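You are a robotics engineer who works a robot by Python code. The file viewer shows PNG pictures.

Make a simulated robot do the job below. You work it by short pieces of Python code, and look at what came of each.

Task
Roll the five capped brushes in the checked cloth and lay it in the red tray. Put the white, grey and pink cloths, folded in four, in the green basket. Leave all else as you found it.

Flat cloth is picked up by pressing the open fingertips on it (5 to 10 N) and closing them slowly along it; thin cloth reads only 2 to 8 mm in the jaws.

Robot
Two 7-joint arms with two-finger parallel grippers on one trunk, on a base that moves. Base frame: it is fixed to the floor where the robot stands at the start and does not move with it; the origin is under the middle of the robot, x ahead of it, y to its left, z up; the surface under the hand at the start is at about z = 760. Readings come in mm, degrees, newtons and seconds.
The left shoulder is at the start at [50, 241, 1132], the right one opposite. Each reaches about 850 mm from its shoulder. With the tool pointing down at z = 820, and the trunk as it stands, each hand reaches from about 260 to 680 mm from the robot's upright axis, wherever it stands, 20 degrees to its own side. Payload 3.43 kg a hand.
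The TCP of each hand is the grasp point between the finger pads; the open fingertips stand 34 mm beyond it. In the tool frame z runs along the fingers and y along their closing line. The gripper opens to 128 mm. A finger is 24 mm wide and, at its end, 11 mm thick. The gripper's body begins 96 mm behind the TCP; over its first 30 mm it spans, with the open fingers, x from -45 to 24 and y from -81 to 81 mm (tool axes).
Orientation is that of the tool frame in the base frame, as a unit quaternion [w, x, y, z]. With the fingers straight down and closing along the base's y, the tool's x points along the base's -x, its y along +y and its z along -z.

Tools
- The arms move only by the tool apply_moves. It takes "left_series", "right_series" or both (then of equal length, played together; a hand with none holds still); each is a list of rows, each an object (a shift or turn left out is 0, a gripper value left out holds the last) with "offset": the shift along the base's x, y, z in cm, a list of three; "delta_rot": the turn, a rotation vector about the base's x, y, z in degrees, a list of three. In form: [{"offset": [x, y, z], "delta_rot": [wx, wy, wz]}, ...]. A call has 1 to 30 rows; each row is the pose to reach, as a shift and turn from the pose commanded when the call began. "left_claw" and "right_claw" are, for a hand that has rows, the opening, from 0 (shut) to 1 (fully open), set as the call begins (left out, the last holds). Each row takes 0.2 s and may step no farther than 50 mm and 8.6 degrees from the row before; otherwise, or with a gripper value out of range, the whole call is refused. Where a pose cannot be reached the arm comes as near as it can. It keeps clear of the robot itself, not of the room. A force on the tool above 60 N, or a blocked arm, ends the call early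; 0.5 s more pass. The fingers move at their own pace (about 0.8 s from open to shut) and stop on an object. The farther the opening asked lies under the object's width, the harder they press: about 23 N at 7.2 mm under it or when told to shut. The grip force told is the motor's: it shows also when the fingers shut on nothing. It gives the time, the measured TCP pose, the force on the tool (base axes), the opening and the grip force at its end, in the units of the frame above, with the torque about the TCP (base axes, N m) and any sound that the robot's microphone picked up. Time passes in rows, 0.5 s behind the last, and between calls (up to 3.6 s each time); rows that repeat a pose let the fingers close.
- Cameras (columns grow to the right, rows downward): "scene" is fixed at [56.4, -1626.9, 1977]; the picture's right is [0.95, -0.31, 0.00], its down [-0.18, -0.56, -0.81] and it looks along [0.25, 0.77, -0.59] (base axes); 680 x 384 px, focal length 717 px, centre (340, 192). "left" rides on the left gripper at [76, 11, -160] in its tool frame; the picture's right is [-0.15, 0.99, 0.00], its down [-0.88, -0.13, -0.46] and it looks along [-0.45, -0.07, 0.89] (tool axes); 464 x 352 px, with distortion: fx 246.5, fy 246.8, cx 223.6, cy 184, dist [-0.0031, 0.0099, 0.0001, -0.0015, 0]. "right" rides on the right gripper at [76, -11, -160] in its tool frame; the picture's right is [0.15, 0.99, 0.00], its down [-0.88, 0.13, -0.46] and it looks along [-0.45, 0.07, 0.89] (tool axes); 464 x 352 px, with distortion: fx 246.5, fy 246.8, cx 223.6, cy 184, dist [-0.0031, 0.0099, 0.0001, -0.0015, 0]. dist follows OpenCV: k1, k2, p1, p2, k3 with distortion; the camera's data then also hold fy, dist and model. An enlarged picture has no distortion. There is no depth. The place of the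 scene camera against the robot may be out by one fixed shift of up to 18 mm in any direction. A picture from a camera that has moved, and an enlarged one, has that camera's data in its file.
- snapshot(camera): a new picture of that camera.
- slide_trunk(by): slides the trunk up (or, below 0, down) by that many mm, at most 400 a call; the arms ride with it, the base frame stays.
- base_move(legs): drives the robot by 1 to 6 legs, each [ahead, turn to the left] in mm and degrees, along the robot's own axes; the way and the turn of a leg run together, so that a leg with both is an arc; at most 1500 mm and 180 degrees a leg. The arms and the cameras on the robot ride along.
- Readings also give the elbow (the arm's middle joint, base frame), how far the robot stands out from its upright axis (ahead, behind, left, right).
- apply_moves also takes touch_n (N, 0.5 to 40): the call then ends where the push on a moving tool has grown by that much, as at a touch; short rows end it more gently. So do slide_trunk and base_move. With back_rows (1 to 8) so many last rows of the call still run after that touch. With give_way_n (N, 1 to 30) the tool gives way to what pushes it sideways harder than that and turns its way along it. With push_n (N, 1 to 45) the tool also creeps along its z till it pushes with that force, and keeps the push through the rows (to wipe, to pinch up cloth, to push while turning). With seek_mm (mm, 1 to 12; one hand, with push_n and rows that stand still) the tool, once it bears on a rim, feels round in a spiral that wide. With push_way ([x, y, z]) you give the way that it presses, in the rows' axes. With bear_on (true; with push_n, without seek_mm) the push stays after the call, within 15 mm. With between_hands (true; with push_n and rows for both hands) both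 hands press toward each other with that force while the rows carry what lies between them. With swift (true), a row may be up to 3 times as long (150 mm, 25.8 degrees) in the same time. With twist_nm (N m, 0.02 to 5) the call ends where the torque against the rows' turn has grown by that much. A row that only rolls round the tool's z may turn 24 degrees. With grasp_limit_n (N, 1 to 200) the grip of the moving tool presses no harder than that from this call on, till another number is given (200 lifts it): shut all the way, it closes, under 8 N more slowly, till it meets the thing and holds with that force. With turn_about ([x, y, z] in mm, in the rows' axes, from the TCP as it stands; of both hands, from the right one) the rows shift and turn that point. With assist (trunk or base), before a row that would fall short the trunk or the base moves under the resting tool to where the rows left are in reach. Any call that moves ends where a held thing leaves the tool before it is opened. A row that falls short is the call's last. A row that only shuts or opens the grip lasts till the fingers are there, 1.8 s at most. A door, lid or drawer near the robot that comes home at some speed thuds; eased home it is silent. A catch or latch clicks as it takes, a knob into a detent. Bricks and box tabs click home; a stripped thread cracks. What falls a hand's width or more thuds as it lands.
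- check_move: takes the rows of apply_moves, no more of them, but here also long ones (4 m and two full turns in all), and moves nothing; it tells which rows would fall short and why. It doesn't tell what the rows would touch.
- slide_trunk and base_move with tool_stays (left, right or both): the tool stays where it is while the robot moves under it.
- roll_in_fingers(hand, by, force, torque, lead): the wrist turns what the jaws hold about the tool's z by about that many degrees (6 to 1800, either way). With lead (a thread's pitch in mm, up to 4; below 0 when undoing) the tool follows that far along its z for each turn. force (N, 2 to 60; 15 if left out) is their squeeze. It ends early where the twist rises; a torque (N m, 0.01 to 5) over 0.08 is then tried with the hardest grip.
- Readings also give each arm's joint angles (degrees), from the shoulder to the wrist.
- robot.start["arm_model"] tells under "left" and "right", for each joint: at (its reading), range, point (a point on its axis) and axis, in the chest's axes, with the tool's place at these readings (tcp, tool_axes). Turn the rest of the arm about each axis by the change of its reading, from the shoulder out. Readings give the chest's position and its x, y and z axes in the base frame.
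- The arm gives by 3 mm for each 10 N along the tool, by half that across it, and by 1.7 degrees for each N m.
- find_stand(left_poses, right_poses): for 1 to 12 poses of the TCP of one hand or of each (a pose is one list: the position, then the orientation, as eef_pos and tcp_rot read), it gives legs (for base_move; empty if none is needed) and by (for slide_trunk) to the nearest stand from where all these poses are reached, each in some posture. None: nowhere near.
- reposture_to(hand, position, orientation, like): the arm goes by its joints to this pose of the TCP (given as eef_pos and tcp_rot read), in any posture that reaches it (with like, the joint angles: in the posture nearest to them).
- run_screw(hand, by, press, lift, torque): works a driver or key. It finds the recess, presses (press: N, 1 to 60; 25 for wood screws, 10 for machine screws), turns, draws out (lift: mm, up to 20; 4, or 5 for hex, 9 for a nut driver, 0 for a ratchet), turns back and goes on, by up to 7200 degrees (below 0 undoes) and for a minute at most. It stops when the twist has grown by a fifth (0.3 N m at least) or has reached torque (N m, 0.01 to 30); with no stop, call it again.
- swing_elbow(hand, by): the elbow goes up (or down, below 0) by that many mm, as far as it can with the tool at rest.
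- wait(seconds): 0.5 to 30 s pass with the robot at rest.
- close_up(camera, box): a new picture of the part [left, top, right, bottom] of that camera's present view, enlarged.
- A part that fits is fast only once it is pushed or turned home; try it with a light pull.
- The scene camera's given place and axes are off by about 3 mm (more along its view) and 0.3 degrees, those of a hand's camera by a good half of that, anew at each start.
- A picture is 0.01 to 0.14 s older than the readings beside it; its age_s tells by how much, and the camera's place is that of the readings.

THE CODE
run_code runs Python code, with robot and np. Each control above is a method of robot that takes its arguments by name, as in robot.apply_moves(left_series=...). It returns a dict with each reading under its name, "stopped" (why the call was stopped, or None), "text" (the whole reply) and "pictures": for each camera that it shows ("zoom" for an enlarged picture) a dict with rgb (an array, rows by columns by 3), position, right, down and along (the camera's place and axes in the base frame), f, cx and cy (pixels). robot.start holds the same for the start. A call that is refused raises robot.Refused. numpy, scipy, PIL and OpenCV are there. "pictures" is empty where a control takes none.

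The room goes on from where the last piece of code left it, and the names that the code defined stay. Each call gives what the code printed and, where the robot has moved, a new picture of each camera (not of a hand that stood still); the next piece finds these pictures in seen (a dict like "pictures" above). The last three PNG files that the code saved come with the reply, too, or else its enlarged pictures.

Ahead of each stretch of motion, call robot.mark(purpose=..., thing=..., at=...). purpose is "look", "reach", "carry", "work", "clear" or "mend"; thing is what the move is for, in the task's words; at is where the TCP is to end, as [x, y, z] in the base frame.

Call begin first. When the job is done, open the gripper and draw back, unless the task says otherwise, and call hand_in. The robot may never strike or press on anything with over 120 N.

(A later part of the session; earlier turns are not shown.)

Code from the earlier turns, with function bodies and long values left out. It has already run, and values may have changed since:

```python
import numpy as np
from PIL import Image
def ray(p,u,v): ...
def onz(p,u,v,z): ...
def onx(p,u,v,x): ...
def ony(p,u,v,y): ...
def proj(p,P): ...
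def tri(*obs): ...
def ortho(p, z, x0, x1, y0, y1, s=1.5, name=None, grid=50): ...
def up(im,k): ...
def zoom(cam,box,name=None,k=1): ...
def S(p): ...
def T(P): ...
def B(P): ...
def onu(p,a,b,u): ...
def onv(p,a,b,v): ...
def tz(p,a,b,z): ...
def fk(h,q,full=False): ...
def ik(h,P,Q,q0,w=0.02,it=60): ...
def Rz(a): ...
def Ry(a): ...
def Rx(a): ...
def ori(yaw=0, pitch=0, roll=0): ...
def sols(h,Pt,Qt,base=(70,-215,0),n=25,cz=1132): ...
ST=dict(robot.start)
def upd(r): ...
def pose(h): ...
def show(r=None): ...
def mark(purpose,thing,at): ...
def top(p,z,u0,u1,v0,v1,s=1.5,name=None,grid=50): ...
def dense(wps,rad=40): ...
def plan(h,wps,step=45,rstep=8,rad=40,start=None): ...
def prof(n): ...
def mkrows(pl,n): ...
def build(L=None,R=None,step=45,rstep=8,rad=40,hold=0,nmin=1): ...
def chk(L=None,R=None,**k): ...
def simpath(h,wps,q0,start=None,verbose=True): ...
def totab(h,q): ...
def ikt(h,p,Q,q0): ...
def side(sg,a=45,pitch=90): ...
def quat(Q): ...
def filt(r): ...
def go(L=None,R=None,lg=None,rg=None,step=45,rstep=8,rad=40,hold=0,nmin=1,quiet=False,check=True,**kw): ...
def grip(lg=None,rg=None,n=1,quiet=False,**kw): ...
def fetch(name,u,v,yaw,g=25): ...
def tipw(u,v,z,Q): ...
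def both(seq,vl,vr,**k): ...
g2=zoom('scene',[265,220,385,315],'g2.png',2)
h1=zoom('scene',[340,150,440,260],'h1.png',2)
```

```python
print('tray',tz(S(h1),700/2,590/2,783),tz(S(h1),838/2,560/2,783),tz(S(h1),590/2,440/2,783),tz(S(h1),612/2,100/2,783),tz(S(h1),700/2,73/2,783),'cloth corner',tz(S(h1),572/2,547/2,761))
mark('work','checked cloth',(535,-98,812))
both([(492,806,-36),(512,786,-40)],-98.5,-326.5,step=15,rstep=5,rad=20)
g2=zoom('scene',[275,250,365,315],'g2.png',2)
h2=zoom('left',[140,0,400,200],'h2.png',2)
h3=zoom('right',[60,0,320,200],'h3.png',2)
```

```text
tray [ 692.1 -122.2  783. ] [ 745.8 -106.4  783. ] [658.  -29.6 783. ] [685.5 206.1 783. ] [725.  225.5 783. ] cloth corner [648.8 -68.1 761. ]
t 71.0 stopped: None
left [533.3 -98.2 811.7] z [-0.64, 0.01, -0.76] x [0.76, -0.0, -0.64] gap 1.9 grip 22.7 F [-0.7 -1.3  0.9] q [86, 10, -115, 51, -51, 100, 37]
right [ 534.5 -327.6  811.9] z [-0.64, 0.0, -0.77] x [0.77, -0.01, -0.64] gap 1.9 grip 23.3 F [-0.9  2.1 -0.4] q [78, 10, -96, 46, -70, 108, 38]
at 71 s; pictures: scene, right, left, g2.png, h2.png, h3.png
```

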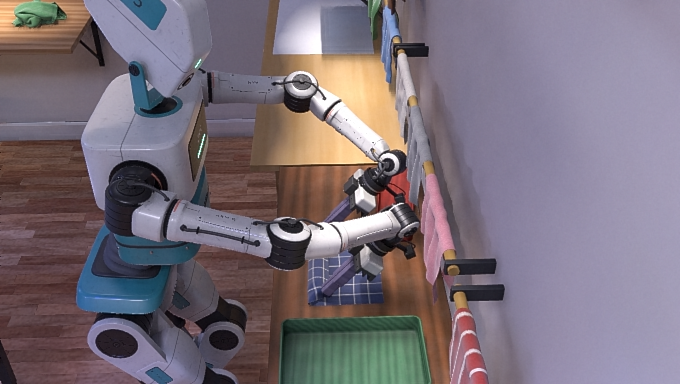

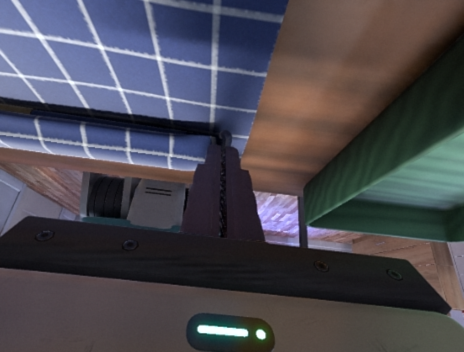

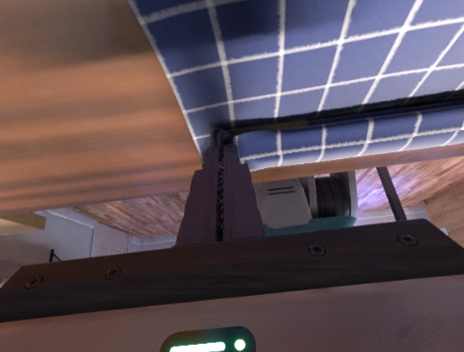

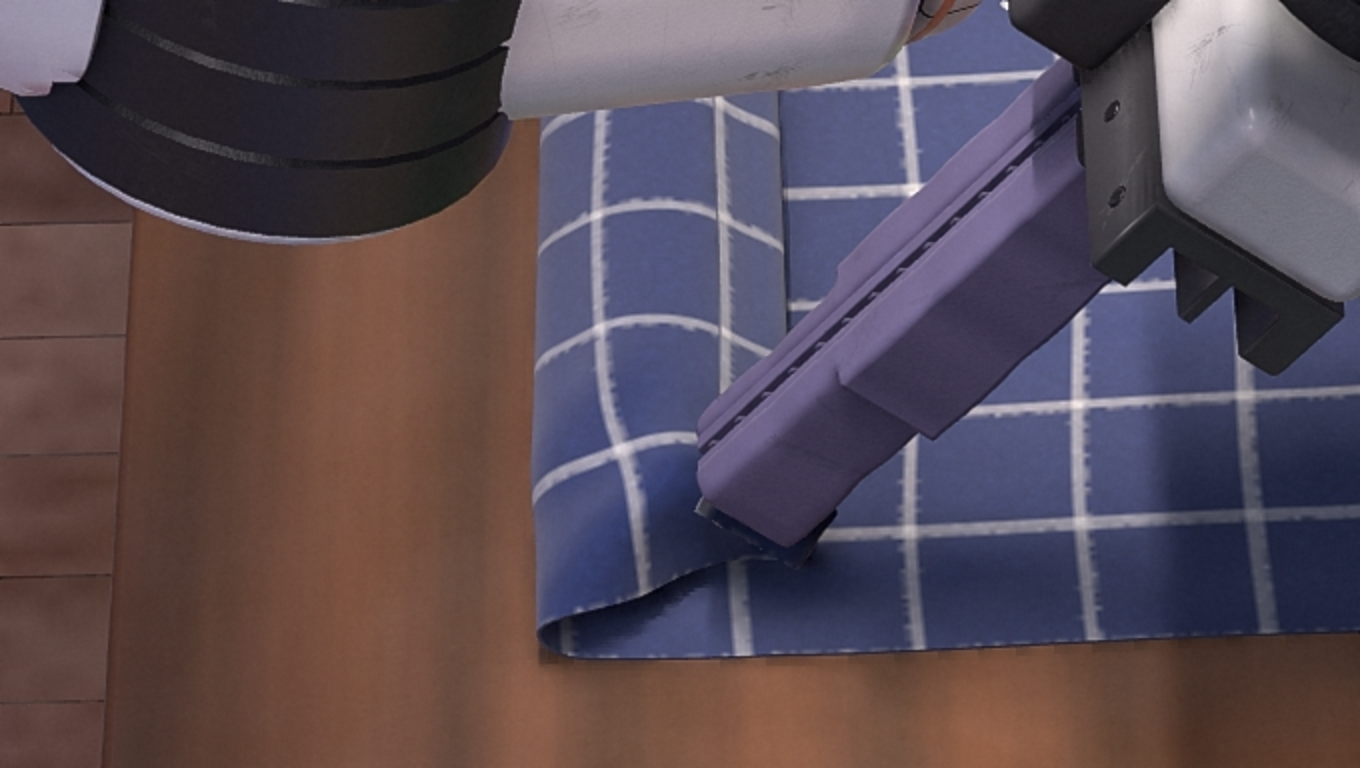

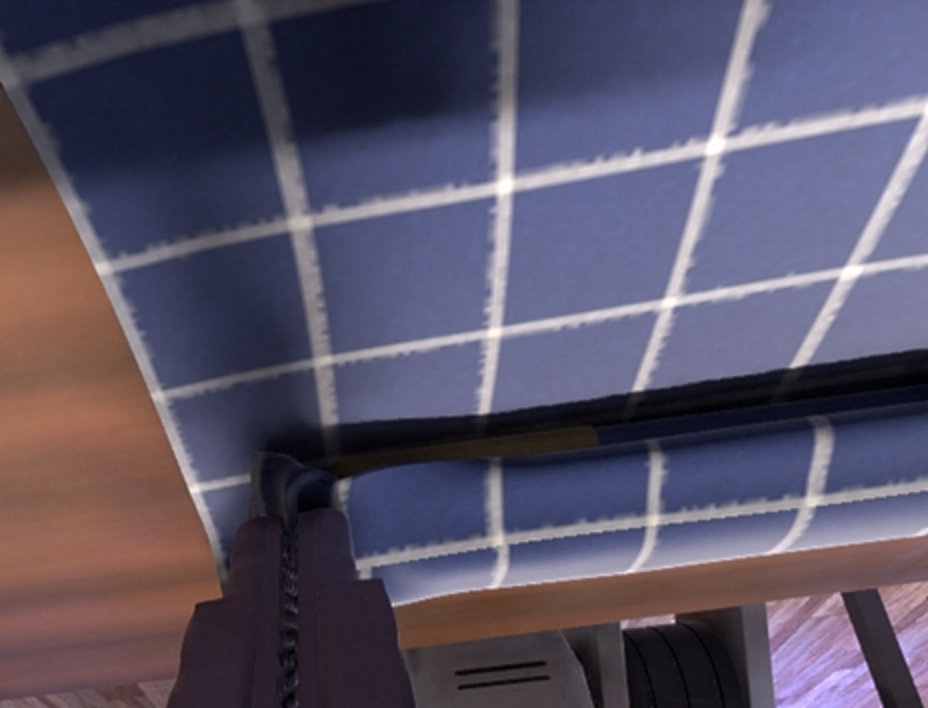

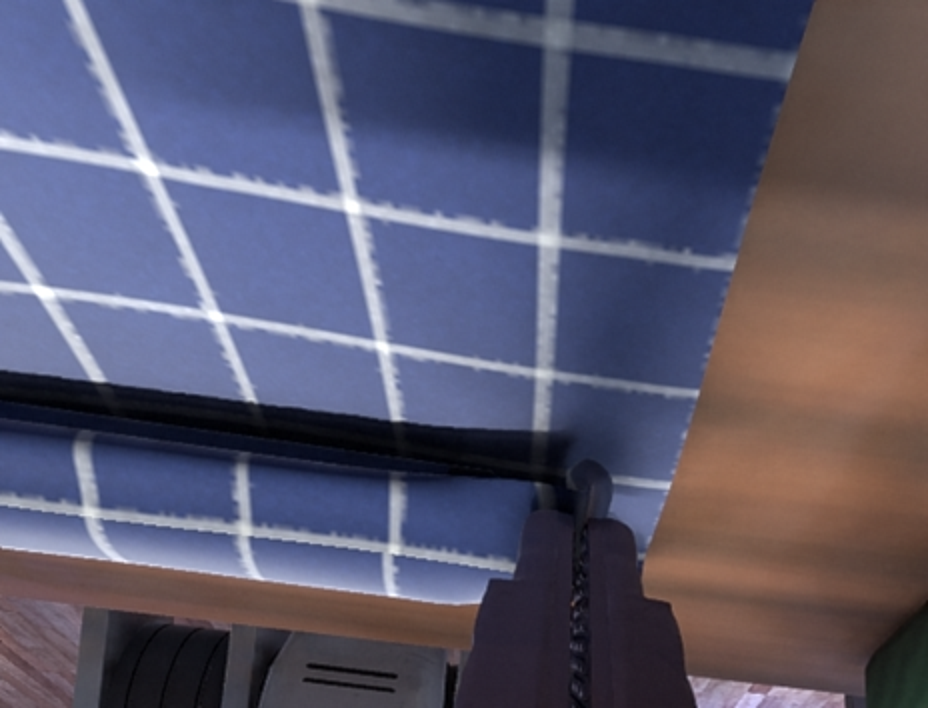

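```python
mark('work','checked cloth',(546,-99,801))
both([(525,775,-38)],-99,-326,step=8,rstep=5)
g2=zoom('scene',[275,250,365,315],'g2.png',1)
grip(lg=24,rg=24,n=2)
g3=zoom('scene',[275,250,365,315],'g3.png',1)
h2=zoom('left',[140,0,400,200],'h2.png',2)
```

```text
t 72.1 stopped: None
left [546.4 -98.4 802.1] z [-0.61, -0.0, -0.79] x [0.79, 0.0, -0.61] gap 1.9 grip 23.4 F [-2.5 -0.8  2.2] q [85, 9, -115, 47, -53, 98, 35]
right [ 545.4 -326.   802.3] z [-0.62, -0.01, -0.79] x [0.79, 0.0, -0.62] gap 1.9 grip 22.4 F [ 0.5  1.2 -0.6] q [78, 7, -97, 42, -71, 107, 35]
t 73.0 stopped: None
left [546.6 -98.3 801.4] z [-0.62, -0.0, -0.79] x [0.79, 0.0, -0.62] gap 23.9 grip 0.1 F [-2.4  0.4  1.9] q [85, 9, -115, 47, -53, 98, 35]
right [ 546.  -326.1  801.3] z [-0.62, -0.01, -0.79] x [0.79, 0.0, -0.62] gap 23.9 grip 0.1 F [ 0.2  0.6 -1.5] q [78, 7, -97, 42, -71, 107, 34]
at 73 s; pictures: scene, right, left, g2.png, g3.png, h2.png
```

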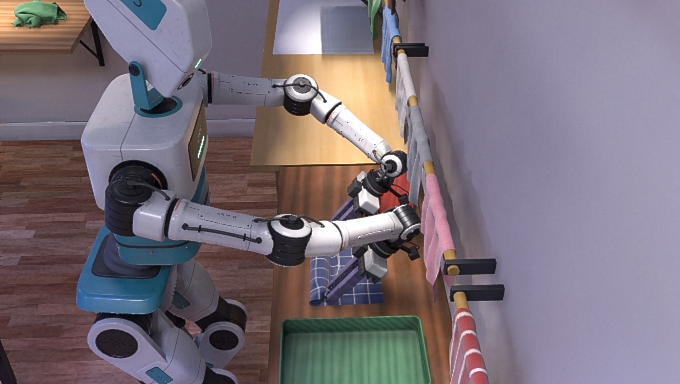

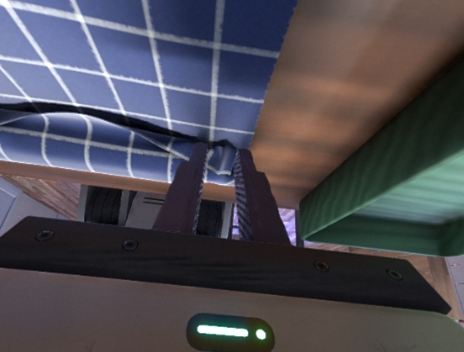

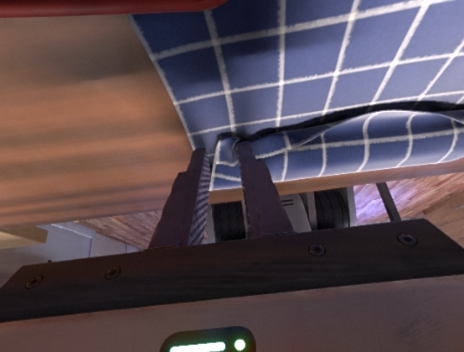

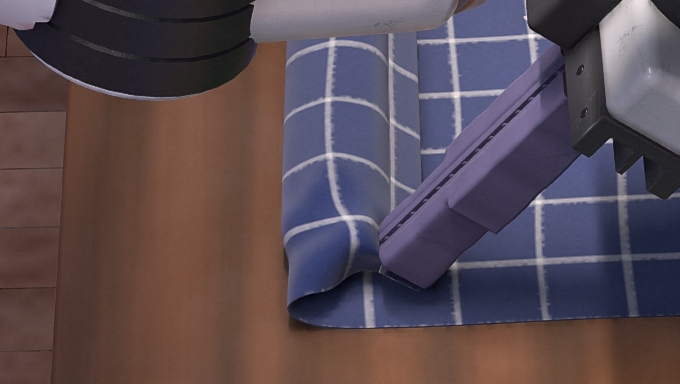

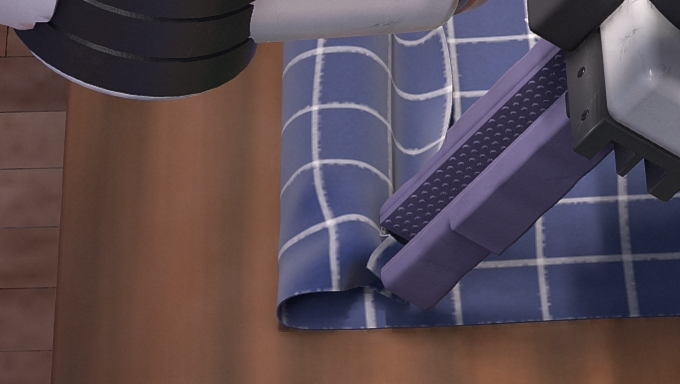

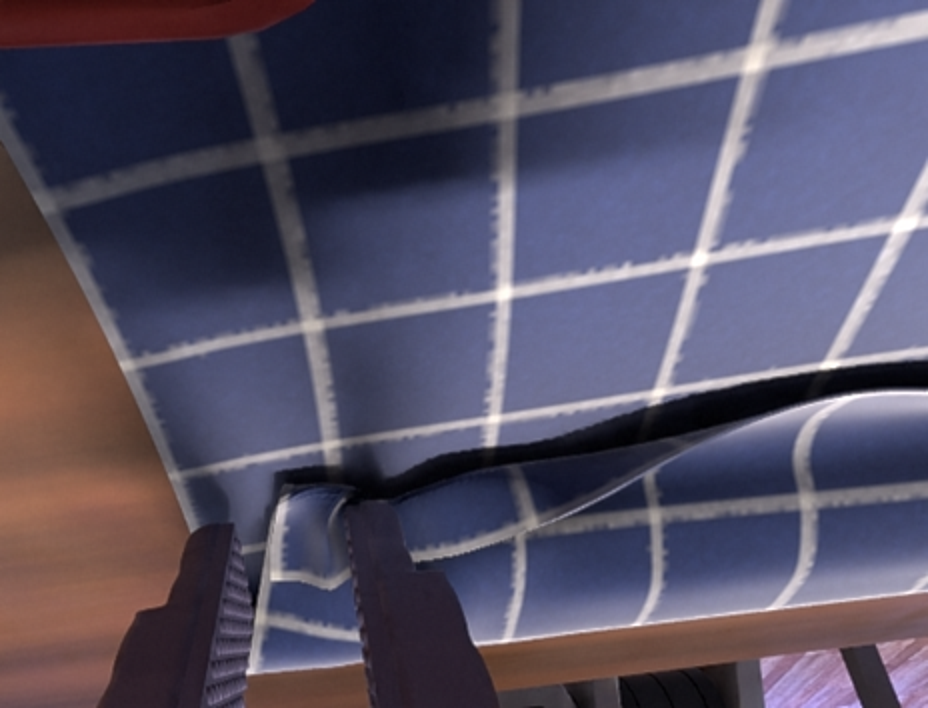

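```python
mark('clear','checked cloth',(585,-95,880))
both([(545,795,-36),(585,846,-5)],-95,-327,step=30,rad=20,lg=34,rg=34)
g2=zoom('scene',[275,220,395,315],'g2.png',2)
h2=zoom('left',[100,0,464,240],'h2.png',2)
h3=zoom('right',[0,0,364,240],'h3.png',2)
```

```text
t 75.1 stopped: None
left [588.  -94.9 880.7] z [-0.08, -0.0, -1.0] x [1.0, -0.0, -0.08] gap 33.8 grip 0.1 F [-0.8  0.2 -1.5] q [107, 23, -118, 86, -68, 73, 56]
right [ 587.1 -326.5  880.8] z [-0.08, -0.0, -1.0] x [1.0, 0.0, -0.08] gap 33.8 grip 0.1 F [-1.4 -1.1  1.8] q [91, 25, -95, 83, -85, 88, 56]
at 76 s; pictures: scene, right, left, g2.png, h2.png, h3.png
```

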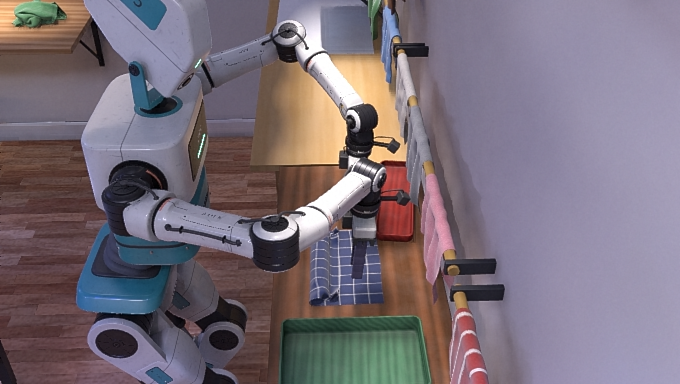

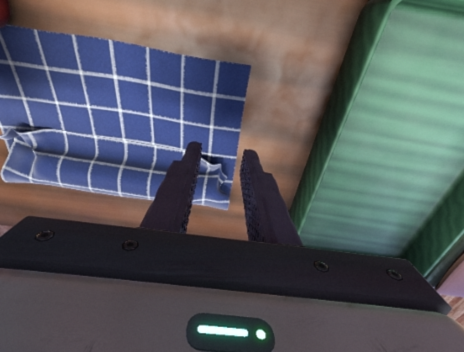

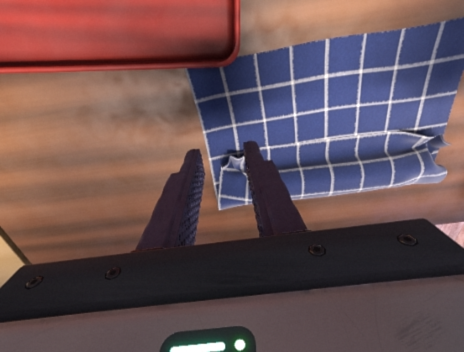

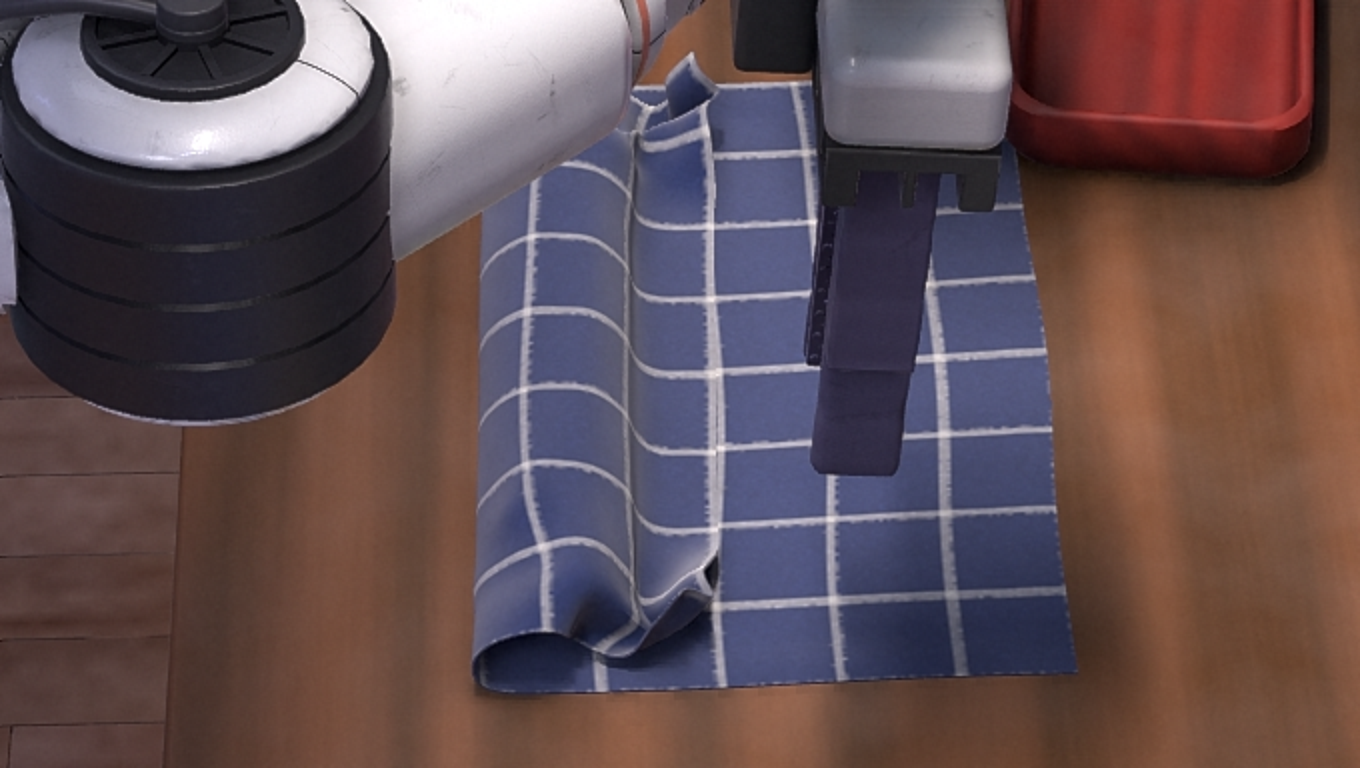

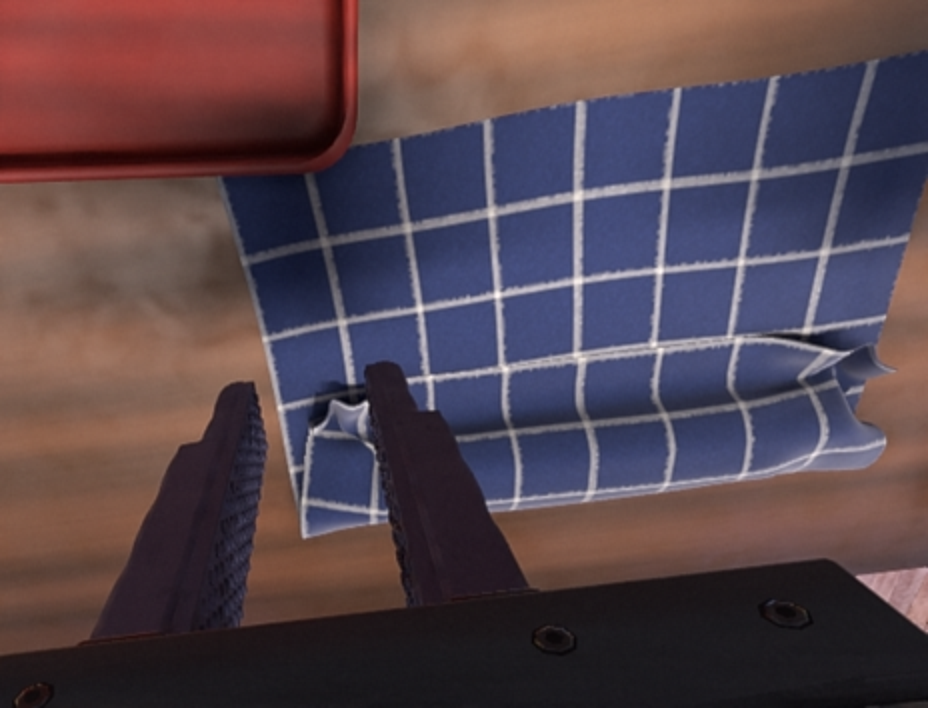

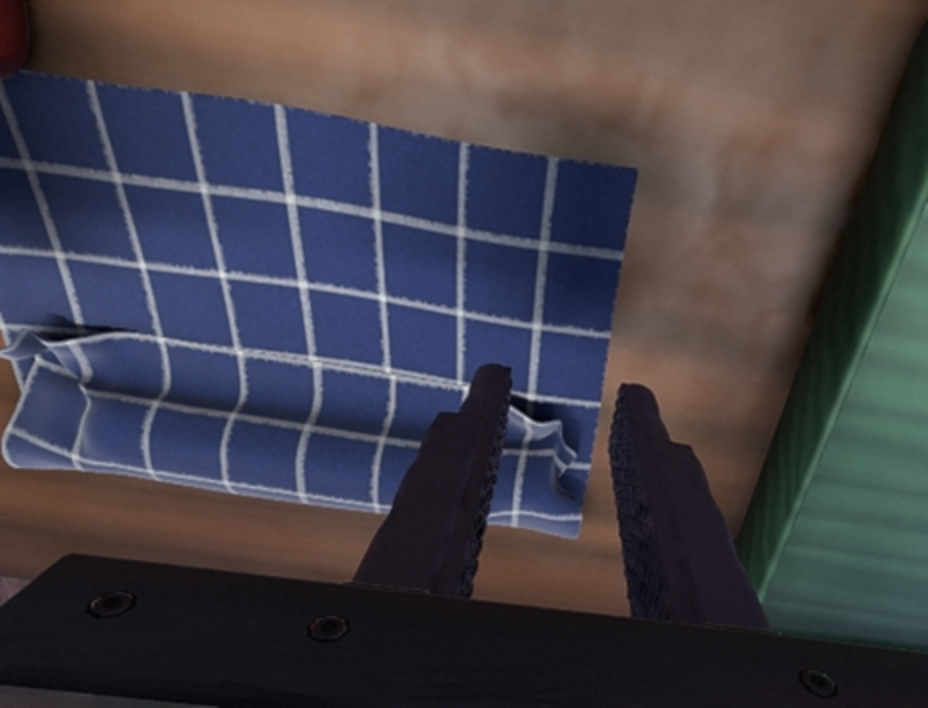

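```python
def tr(*o): 
    X,e=tri(*[(p,u/2,v/2) for p,u,v in o]); return T(X),e
sg=S(g2)
print('line2 mid',tr((sg,525,390),(h2,588,497),(h3,305,495)))
print('line1 mid',tr((sg,627,415),(h2,585,420),(h3,314,425)))
print('edge mid',tr((sg,712,452),(h2,582,358),(h3,315,360)))
print('line2 +1',tr((sg,526,313),(h2,517,507),(h3,228,487)))
print('line1 +1',tr((sg,627,340),(h2,513,427),(h3,235,413)))
print('edge +1',tr((sg,712,376),(h2,505,370),(h3,241,350)))
print('rear',tz(sg,479/2,430/2,770),tz(sg,473/2,670/2,770))
print('FR',tz(sg,1078/2,672/2,761),tz(h3,638/2,168/2,761),'left edge',tz(h2,221/2,179/2,761),tz(h2,244/2,263/2,761),tz(h2,395/2,139/2,761))
print('tray rim',tz(h2,100/2,177/2,783),tz(h2,290/2,172/2,783),tz(h2,357/2,60/2,783))
```

```text
line2 mid (array([ 485.1, -216.6,  770.8]), [11.5, 4.9, 9.8])
line1 mid (array([ 518.2, -217.3,  756.8]), [8.7, 3.1, 9.3])
edge mid (array([ 545.3, -217.3,  742.2]), [9.8, 4.9, 11.8])
line2 +1 (array([ 486. , -181.2,  772.7]), [12.4, 4.7, 10.6])
line1 +1 (array([ 519.7, -181.8,  757.7]), [9.5, 3.0, 10.7])
edge +1 (array([ 545.4, -181.4,  742.2]), [10.5, 4.0, 11.1])
rear [ 475.8 -248.9  770. ] [ 473.9 -351.4  770. ]
FR [ 651.1 -349.4  761. ] [ 651.3 -342.2  761. ] left edge [650.  -67.6 761. ] [616.9 -69.9 761. ] [ 653.8 -136.7  761. ]
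tray rim [659.3 -27.7 783. ] [650.7 -95.7 783. ] [ 680.9 -123.4  783. ]
at 76 s; pictures: none, as the robot has not moved
```

```python
print('line2 mid',tr((sg,526,313),(h2,588,497),(h3,305,495)))
print('line1 mid',tr((sg,627,340),(h2,585,420),(h3,314,425)))
print('edge mid',tr((sg,712,376),(h2,582,358),(h3,315,360)))
print('line2 3',tr((sg,525,390),(h2,668,485),(h3,375,507)))
print('line1 3',tr((sg,627,415),(h2,664,410),(h3,385,437)))
for a_,b_,c_ in [((938,360),(580,193),(292,199)),((830,370),(578,283),(303,285)),((945,515),(755,172),(462,232)),((1045,352),(580,101),(280,104))]:
    print(tz(sg,a_[0]/2,a_[1]/2,761),tz(h2,b_[0]/2,b_[1]/2,761),tz(h3,c_[0]/2,c_[1]/2,761))
```

```text
line2 mid (array([ 490.9, -212.7,  785.5]), [0.3, 0.4, 0.6])
line1 mid (array([ 523.2, -213.7,  772.7]), [1.7, 2.0, 0.5])
edge mid (array([ 549.7, -213.8,  759.6]), [1.8, 2.0, 2.4])
line2 3 (array([ 491.2, -248.1,  786.7]), [1.5, 2.0, 2.4])
line1 3 (array([ 523. , -248.3,  773.9]), [1.9, 2.8, 1.3])
[ 618.9 -212.   761. ] [ 623.6 -208.8  761. ] [ 619.2 -206.7  761. ]
[ 585.  -215.4  761. ] [ 587.  -210.5  761. ] [ 584.6 -208.7  761. ]
[ 616.5 -281.7  761. ] [ 621.  -277.3  761. ] [ 616.9 -275.4  761. ]
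[ 652.6 -209.4  761. ] [ 656.1 -206.4  761. ] [ 652.4 -204.8  761. ]
at 76 s; pictures: none, as the robot has not moved
```

```python
seq=[(632,768,0),(600,815,10),(555,848,20),(503,843,28),(466,808,32),(457,776,32)]
chk(L=[((615,-93,825),ori(180)),((635,-93,800),ori(180))]+[tipw(u,-95,z,ori(180,p)) for u,z,p in seq],R=[((615,-323.5,825),ori(180)),((636,-323.5,800),ori(180))]+[tipw(u,-321.5,z,ori(180,p)) for u,z,p in seq])
mark('reach','checked cloth',(635,-93,795))
go(L=[((605,-93,830),ori(180)),((635,-93,812),ori(180)),((635,-93,798),ori(180))],R=[((605,-324,830),ori(180)),((636,-324,812),ori(180)),((636,-324,798),ori(180))],step=30,rad=15)
```

```text
rows 10
every row is in reach
t 77.3 stopped: None
left [634.9 -93.3 797. ] z [-0.0, 0.0, -1.0] x [1.0, -0.0, -0.0] gap 33.8 grip 0.0 F [-1.1  0.8  0.7] q [97, 18, -121, 74, -75, 65, 52]
right [ 636.5 -323.8  797.3] z [-0.01, 0.0, -1.0] x [1.0, 0.0, -0.01] gap 33.8 grip 0.0 F [-0.7 -1.5  3.1] q [84, 19, -99, 70, -91, 78, 50]
at 77 s; pictures: scene, right, left
```

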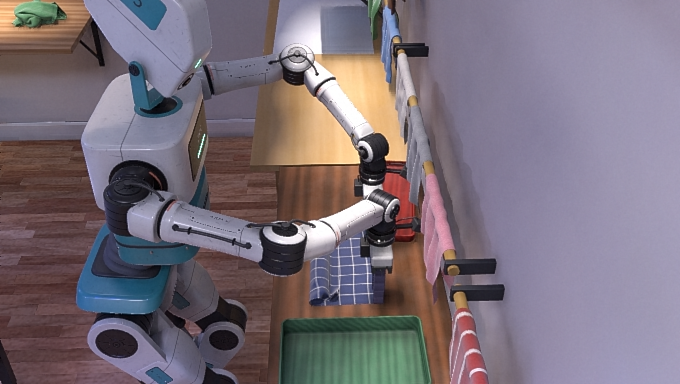

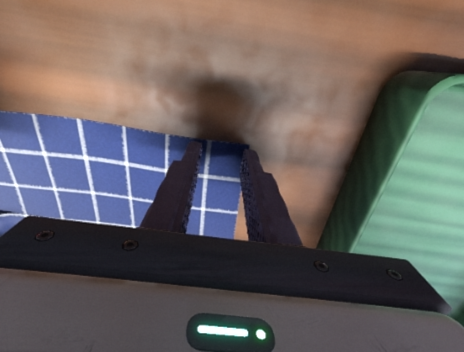

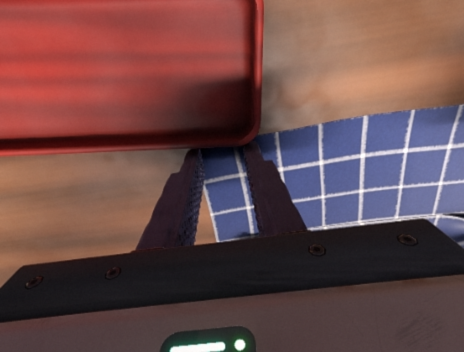

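```python
go(L=[((635,-93.3,795),ori(180))],R=[((636,-323,794.5),ori(180))],hold=2,push_n=8,quiet=True)
grip(lg=0,rg=0,n=5,push_n=8,grasp_limit_n=7.5)
if min(ST['left_finger_gap'],ST['right_finger_gap'])>1.2:
    mark('work','checked cloth',(490,-96,872))
    both([(630,768,0),(600,812,10),(555,845,20),(505,840,28)],-96,-320.5,step=22,rstep=6,rad=25,lg=0,rg=0,grasp_limit_n=20)
g2=zoom('scene',[275,200,415,315],'g2.png',2)
```

```text
t 81.9 stopped: None
left [635.9 -93.4 794.8] z [0.0, -0.01, -1.0] x [1.0, 0.0, 0.0] gap 2.3 grip 8.2 F [-3.1 -1.2  9.4] q [96, 18, -121, 74, -75, 64, 52]
right [ 636.3 -322.3  794.2] z [0.01, 0.01, -1.0] x [1.0, 0.0, 0.01] gap 2.3 grip 6.5 F [0.4 3.5 8.1] q [84, 19, -99, 70, -92, 77, 50]
t 84.5 stopped: None
left [488.6 -95.2 865.6] z [0.47, 0.0, -0.88] x [0.88, -0.0, 0.47] gap 1.9 grip 22.8 F [ 0.5  0.1 -0.6] q [116, 25, -128, 135, -121, 66, 119]
right [ 489.3 -321.5  867.3] z [0.46, -0.0, -0.89] x [0.89, -0.01, 0.46] gap 1.9 grip 22.9 F [-2.  -0.2  1.2] q [92, 35, -105, 134, -126, 84, 102]
at 85 s; pictures: scene, right, left, g2.png
```

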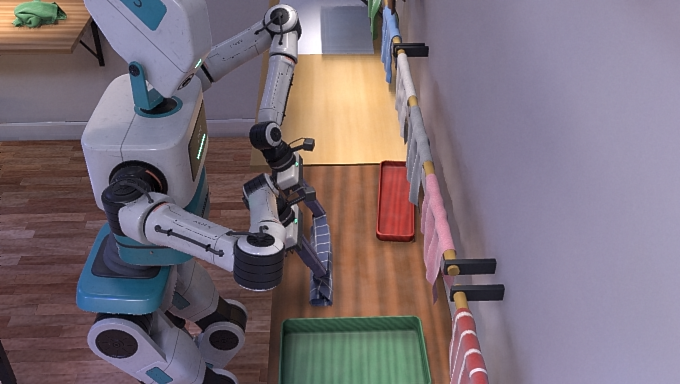

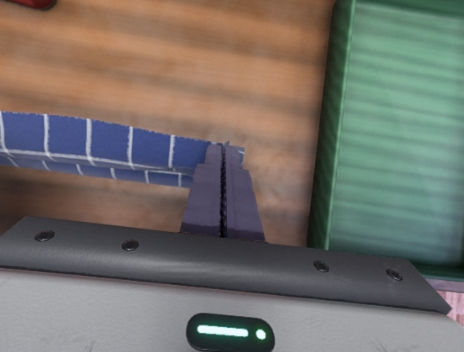

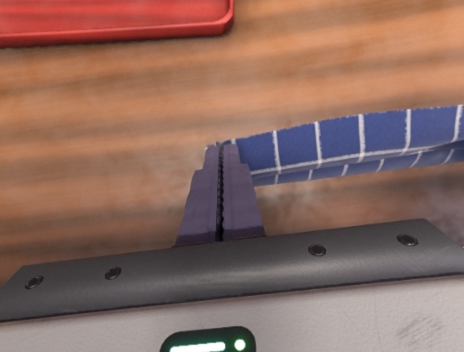

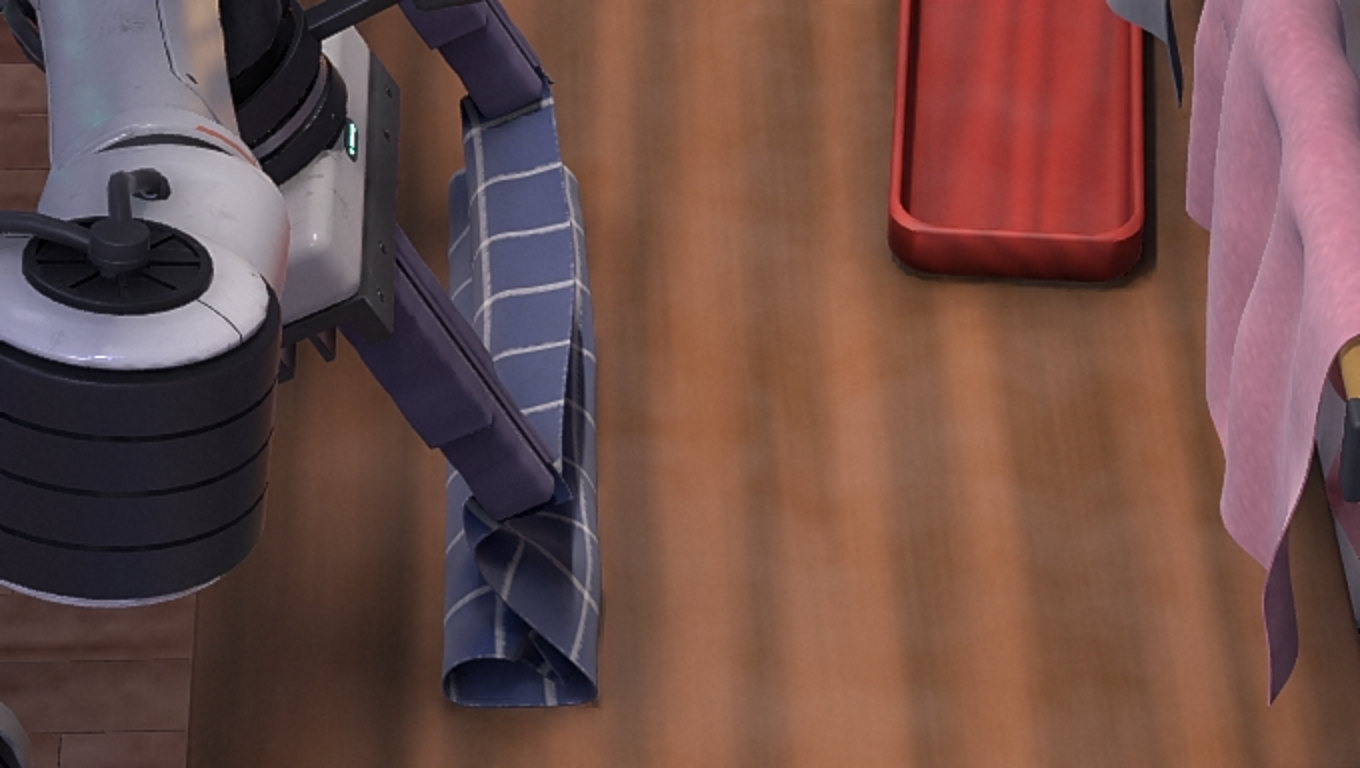

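```python
mark('work','checked cloth',(438,-96,805))
both([(470,812,31),(455,777,32)],-96,-320.5,step=16,rstep=6,rad=25)
g2=zoom('scene',[275,220,385,315],'g2.png',2)
h2=zoom('left',[140,0,464,240],'h2.png',2)
```

```text
t 86.5 stopped: None
left [437.1 -96.8 805.3] z [0.53, 0.0, -0.85] x [0.85, 0.0, 0.53] gap 1.9 grip 23.1 F [ 0.6 -0.7  1. ] q [100, 18, -132, 140, -142, 80, 137]
right [ 435.9 -320.5  805.1] z [0.53, -0.0, -0.85] x [0.85, 0.0, 0.53] gap 1.9 grip 22.7 F [ 2.6 -0.5  3.7] q [82, 30, -117, 140, -148, 90, 116]
at 86 s; pictures: scene, right, left, g2.png, h2.png
```

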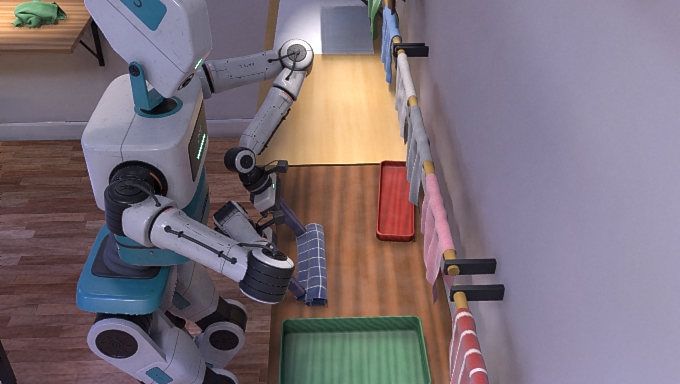

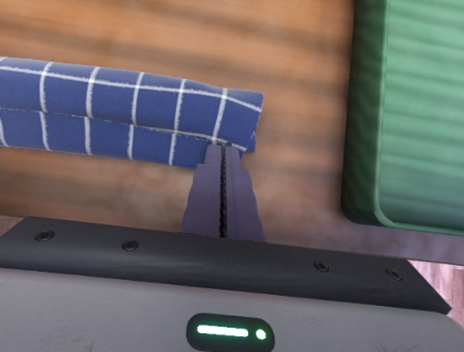

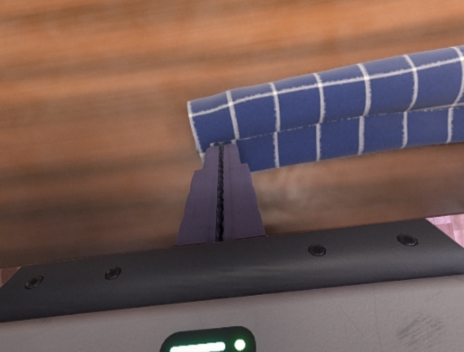

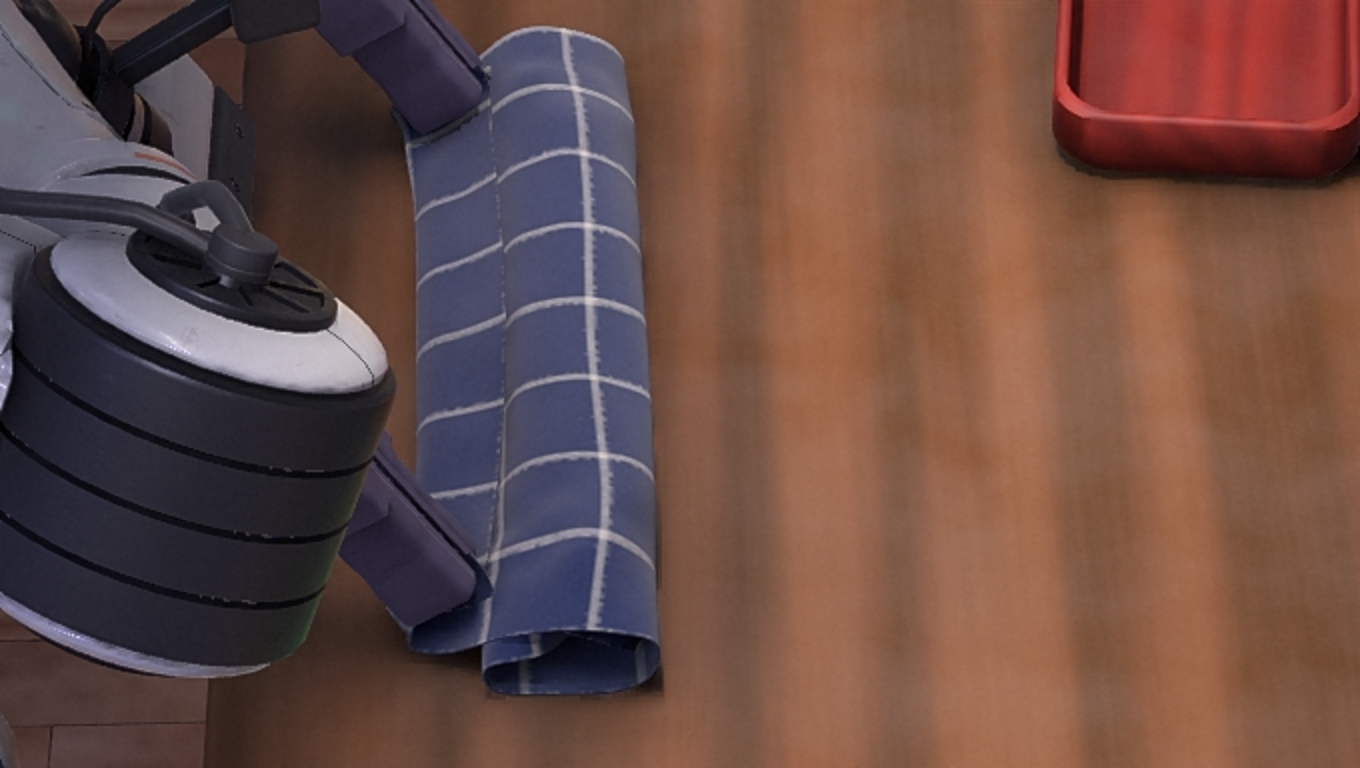

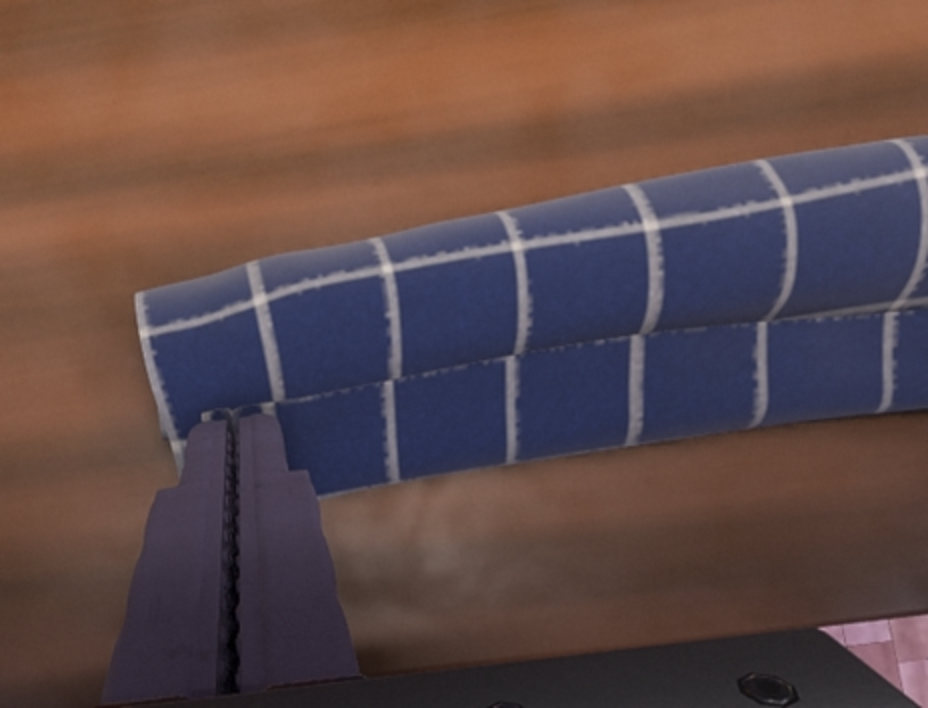

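```python
mark('work','checked cloth',(427,-97,809))
both([(446,781,33)],-97,-319.5,step=8,quiet=True)
mark('clear','checked cloth',(420,-97,850))
grip(lg=26,rg=26,n=1,quiet=True)
both([(436,796,30),(438,830,15)],-95,-321.5,step=22,rad=15)
g2=zoom('scene',[275,220,385,315],'g2.png',2)
h2=zoom('left',[140,0,464,240],'h2.png',2)
```

```text
t 89.6 stopped: None
left [429.3 -95.2 862.3] z [0.26, 0.0, -0.97] x [0.97, 0.0, 0.26] gap 25.8 grip 0.1 F [-0.6 -0.5 -1.2] q [113, 29, -122, 138, -106, 67, 112]
right [ 429.6 -322.   863. ] z [0.26, 0.0, -0.97] x [0.97, -0.0, 0.26] gap 25.8 grip 0.1 F [-1.3 -1.5  0.6] q [91, 36, -101, 136, -112, 85, 101]
at 90 s; pictures: scene, right, left, g2.png, h2.png
```

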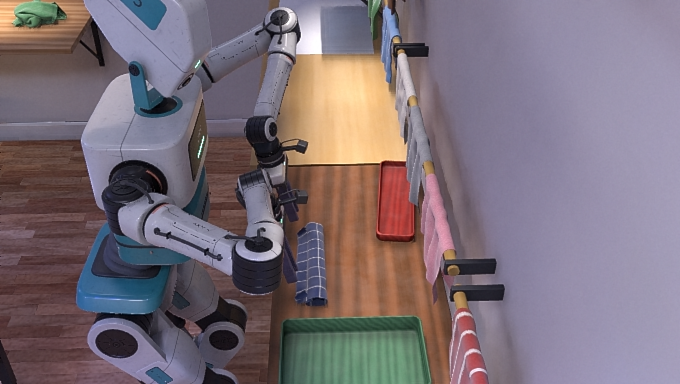

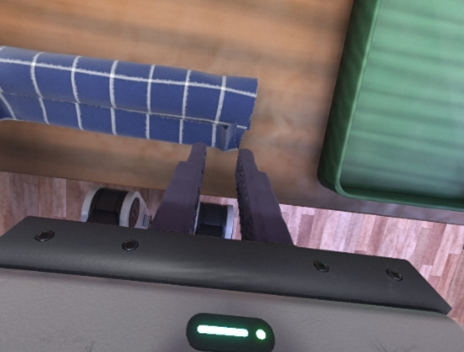

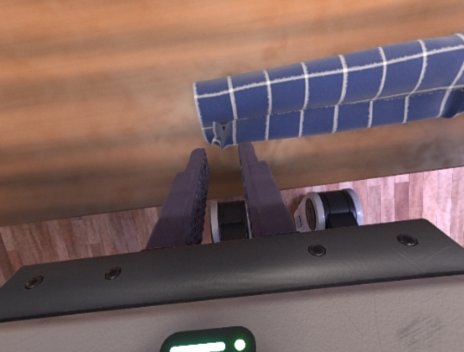

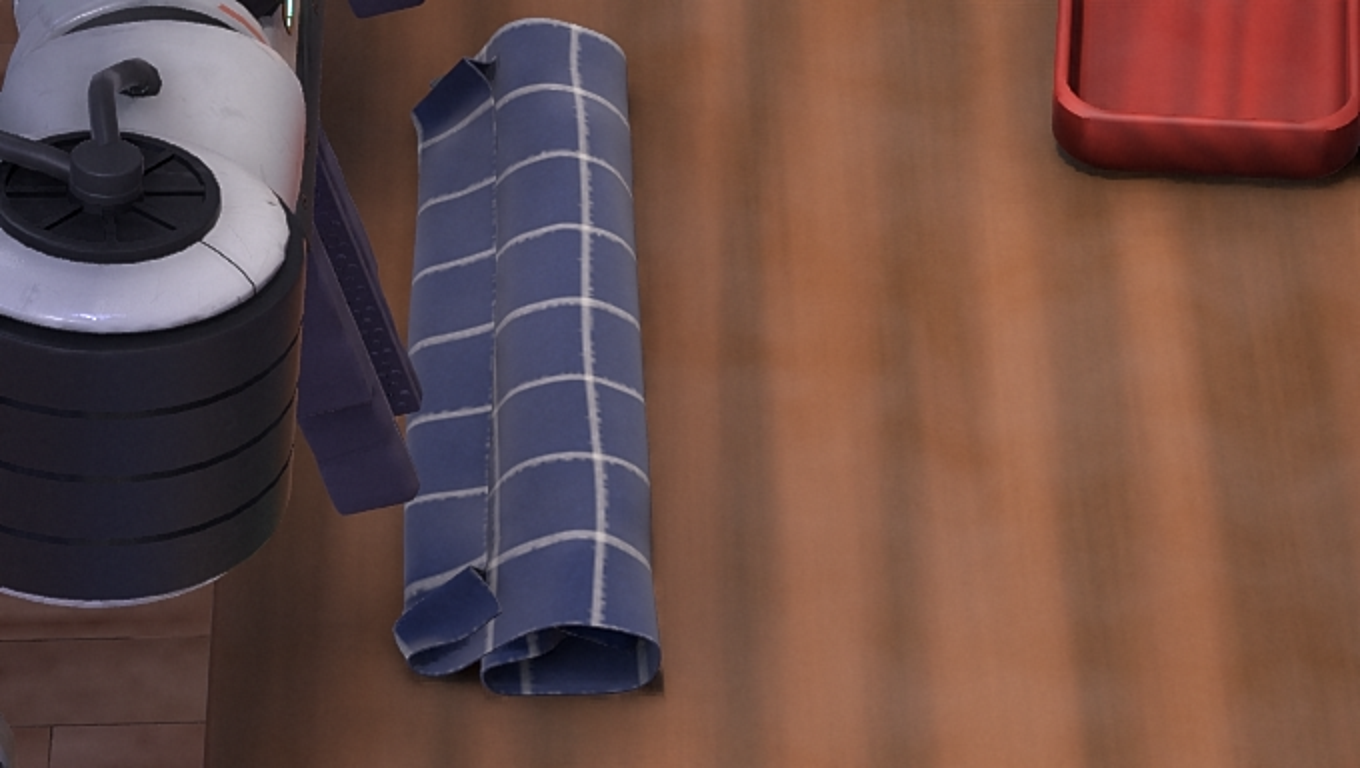

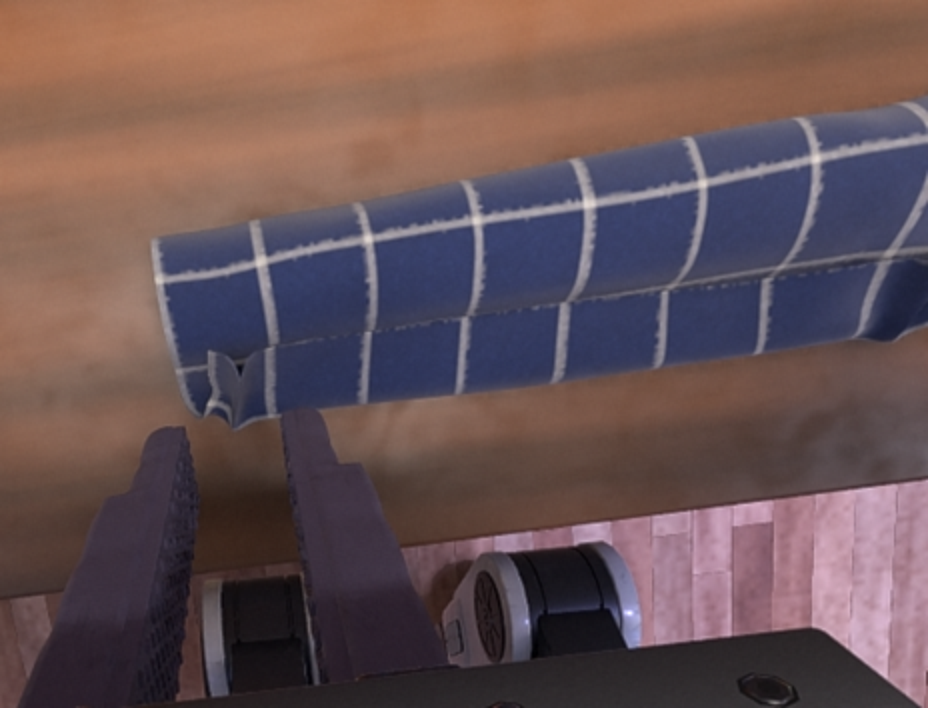

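```python
g2=zoom('scene',[285,215,335,245],'g2.png',1)
g3=zoom('scene',[285,283,335,311],'g3.png',1)
h2=zoom('left',[190,100,270,160],'h2.png',1)
h3=zoom('right',[190,100,270,160],'h3.png',1)
def hstack(ims,name):
    H=max(i.shape[0] for i in ims); Image.fromarray(np.hstack([np.pad(i,((0,H-i.shape[0]),(0,0),(0,0))) for i in ims])).save(name)
hstack([g2['rgb'],h2['rgb']],'m1.png');hstack([g3['rgb'],h3['rgb']],'m2.png')
import os
for p in (40,50,60):
    chk(L=[tipw(430,-95,780,ori(180,p))],R=[tipw(430,-321,780,ori(180,p))])
```

```text
rows 5
left hand would fall short: row 3, 4, 5 (row 3: joint 4 at its end (1 is at the shoulder); short by 11.0 mm and 5.0 degrees; the last pose is in reach with the trunk moved by -300.0 mm; with assist the robot looks for a place from which the rows are in reach)
right hand would fall short: row 3, 4, 5 (row 3: joint 4 at its end (1 is at the shoulder); short by 5.0 mm and 2.0 degrees; the last pose is in reach with the trunk moved by -300.0 mm; with assist the robot looks for a place from which the rows are in reach)
rows 6
left hand would fall short: row 3, 4, 5, 6 (row 3: joint 4 at its end (1 is at the shoulder); short by 14.0 mm and 7.0 degrees; no clear posture reaches the last pose from here; it does with the base -100.0 mm ahead and 0.0 to the left; it does with the tool turned by [8.0, 29.0, 0.0] degrees about the base axes; with assist the robot looks for a place from which the rows are in reach)
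right hand would fall short: row 3, 4, 5, 6 (row 3: joint 4 at its end (1 is at the shoulder); short by 10.0 mm and 6.0 degrees; no clear posture reaches the last pose from here; it does with the base -100.0 mm ahead and 0.0 to the left; it does with the tool turned by [18.0, -5.0, 23.0] degrees about the base axes; with assist the robot looks for a place from which the rows are in reach)
rows 7
left hand would fall short: row 3, 4, 5, 6, 7 (row 3: joint 4 at its end (1 is at the shoulder); short by 14.0 mm and 9.0 degrees; no clear posture reaches the last pose from here; it does with the base -100.0 mm ahead and 0.0 to the left; it does with the tool turned by [-14.0, 4.0, -26.0] degrees about the base axes; with assist the robot looks for a place from which the rows are in reach)
right hand would fall short: row 3, 4, 5, 6, 7 (row 3: joint 4 at its end (1 is at the shoulder); short by 12.0 mm and 7.0 degrees; no clear posture reaches the last pose from here; it does with the base -100.0 mm ahead and 0.0 to the left; it does with the tool turned by [14.0, -4.0, 26.0] degrees about the base axes; with assist the robot looks for a place from which the rows are in reach)
at 90 s; pictures: scene, h3.png, m1.png, m2.png
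```

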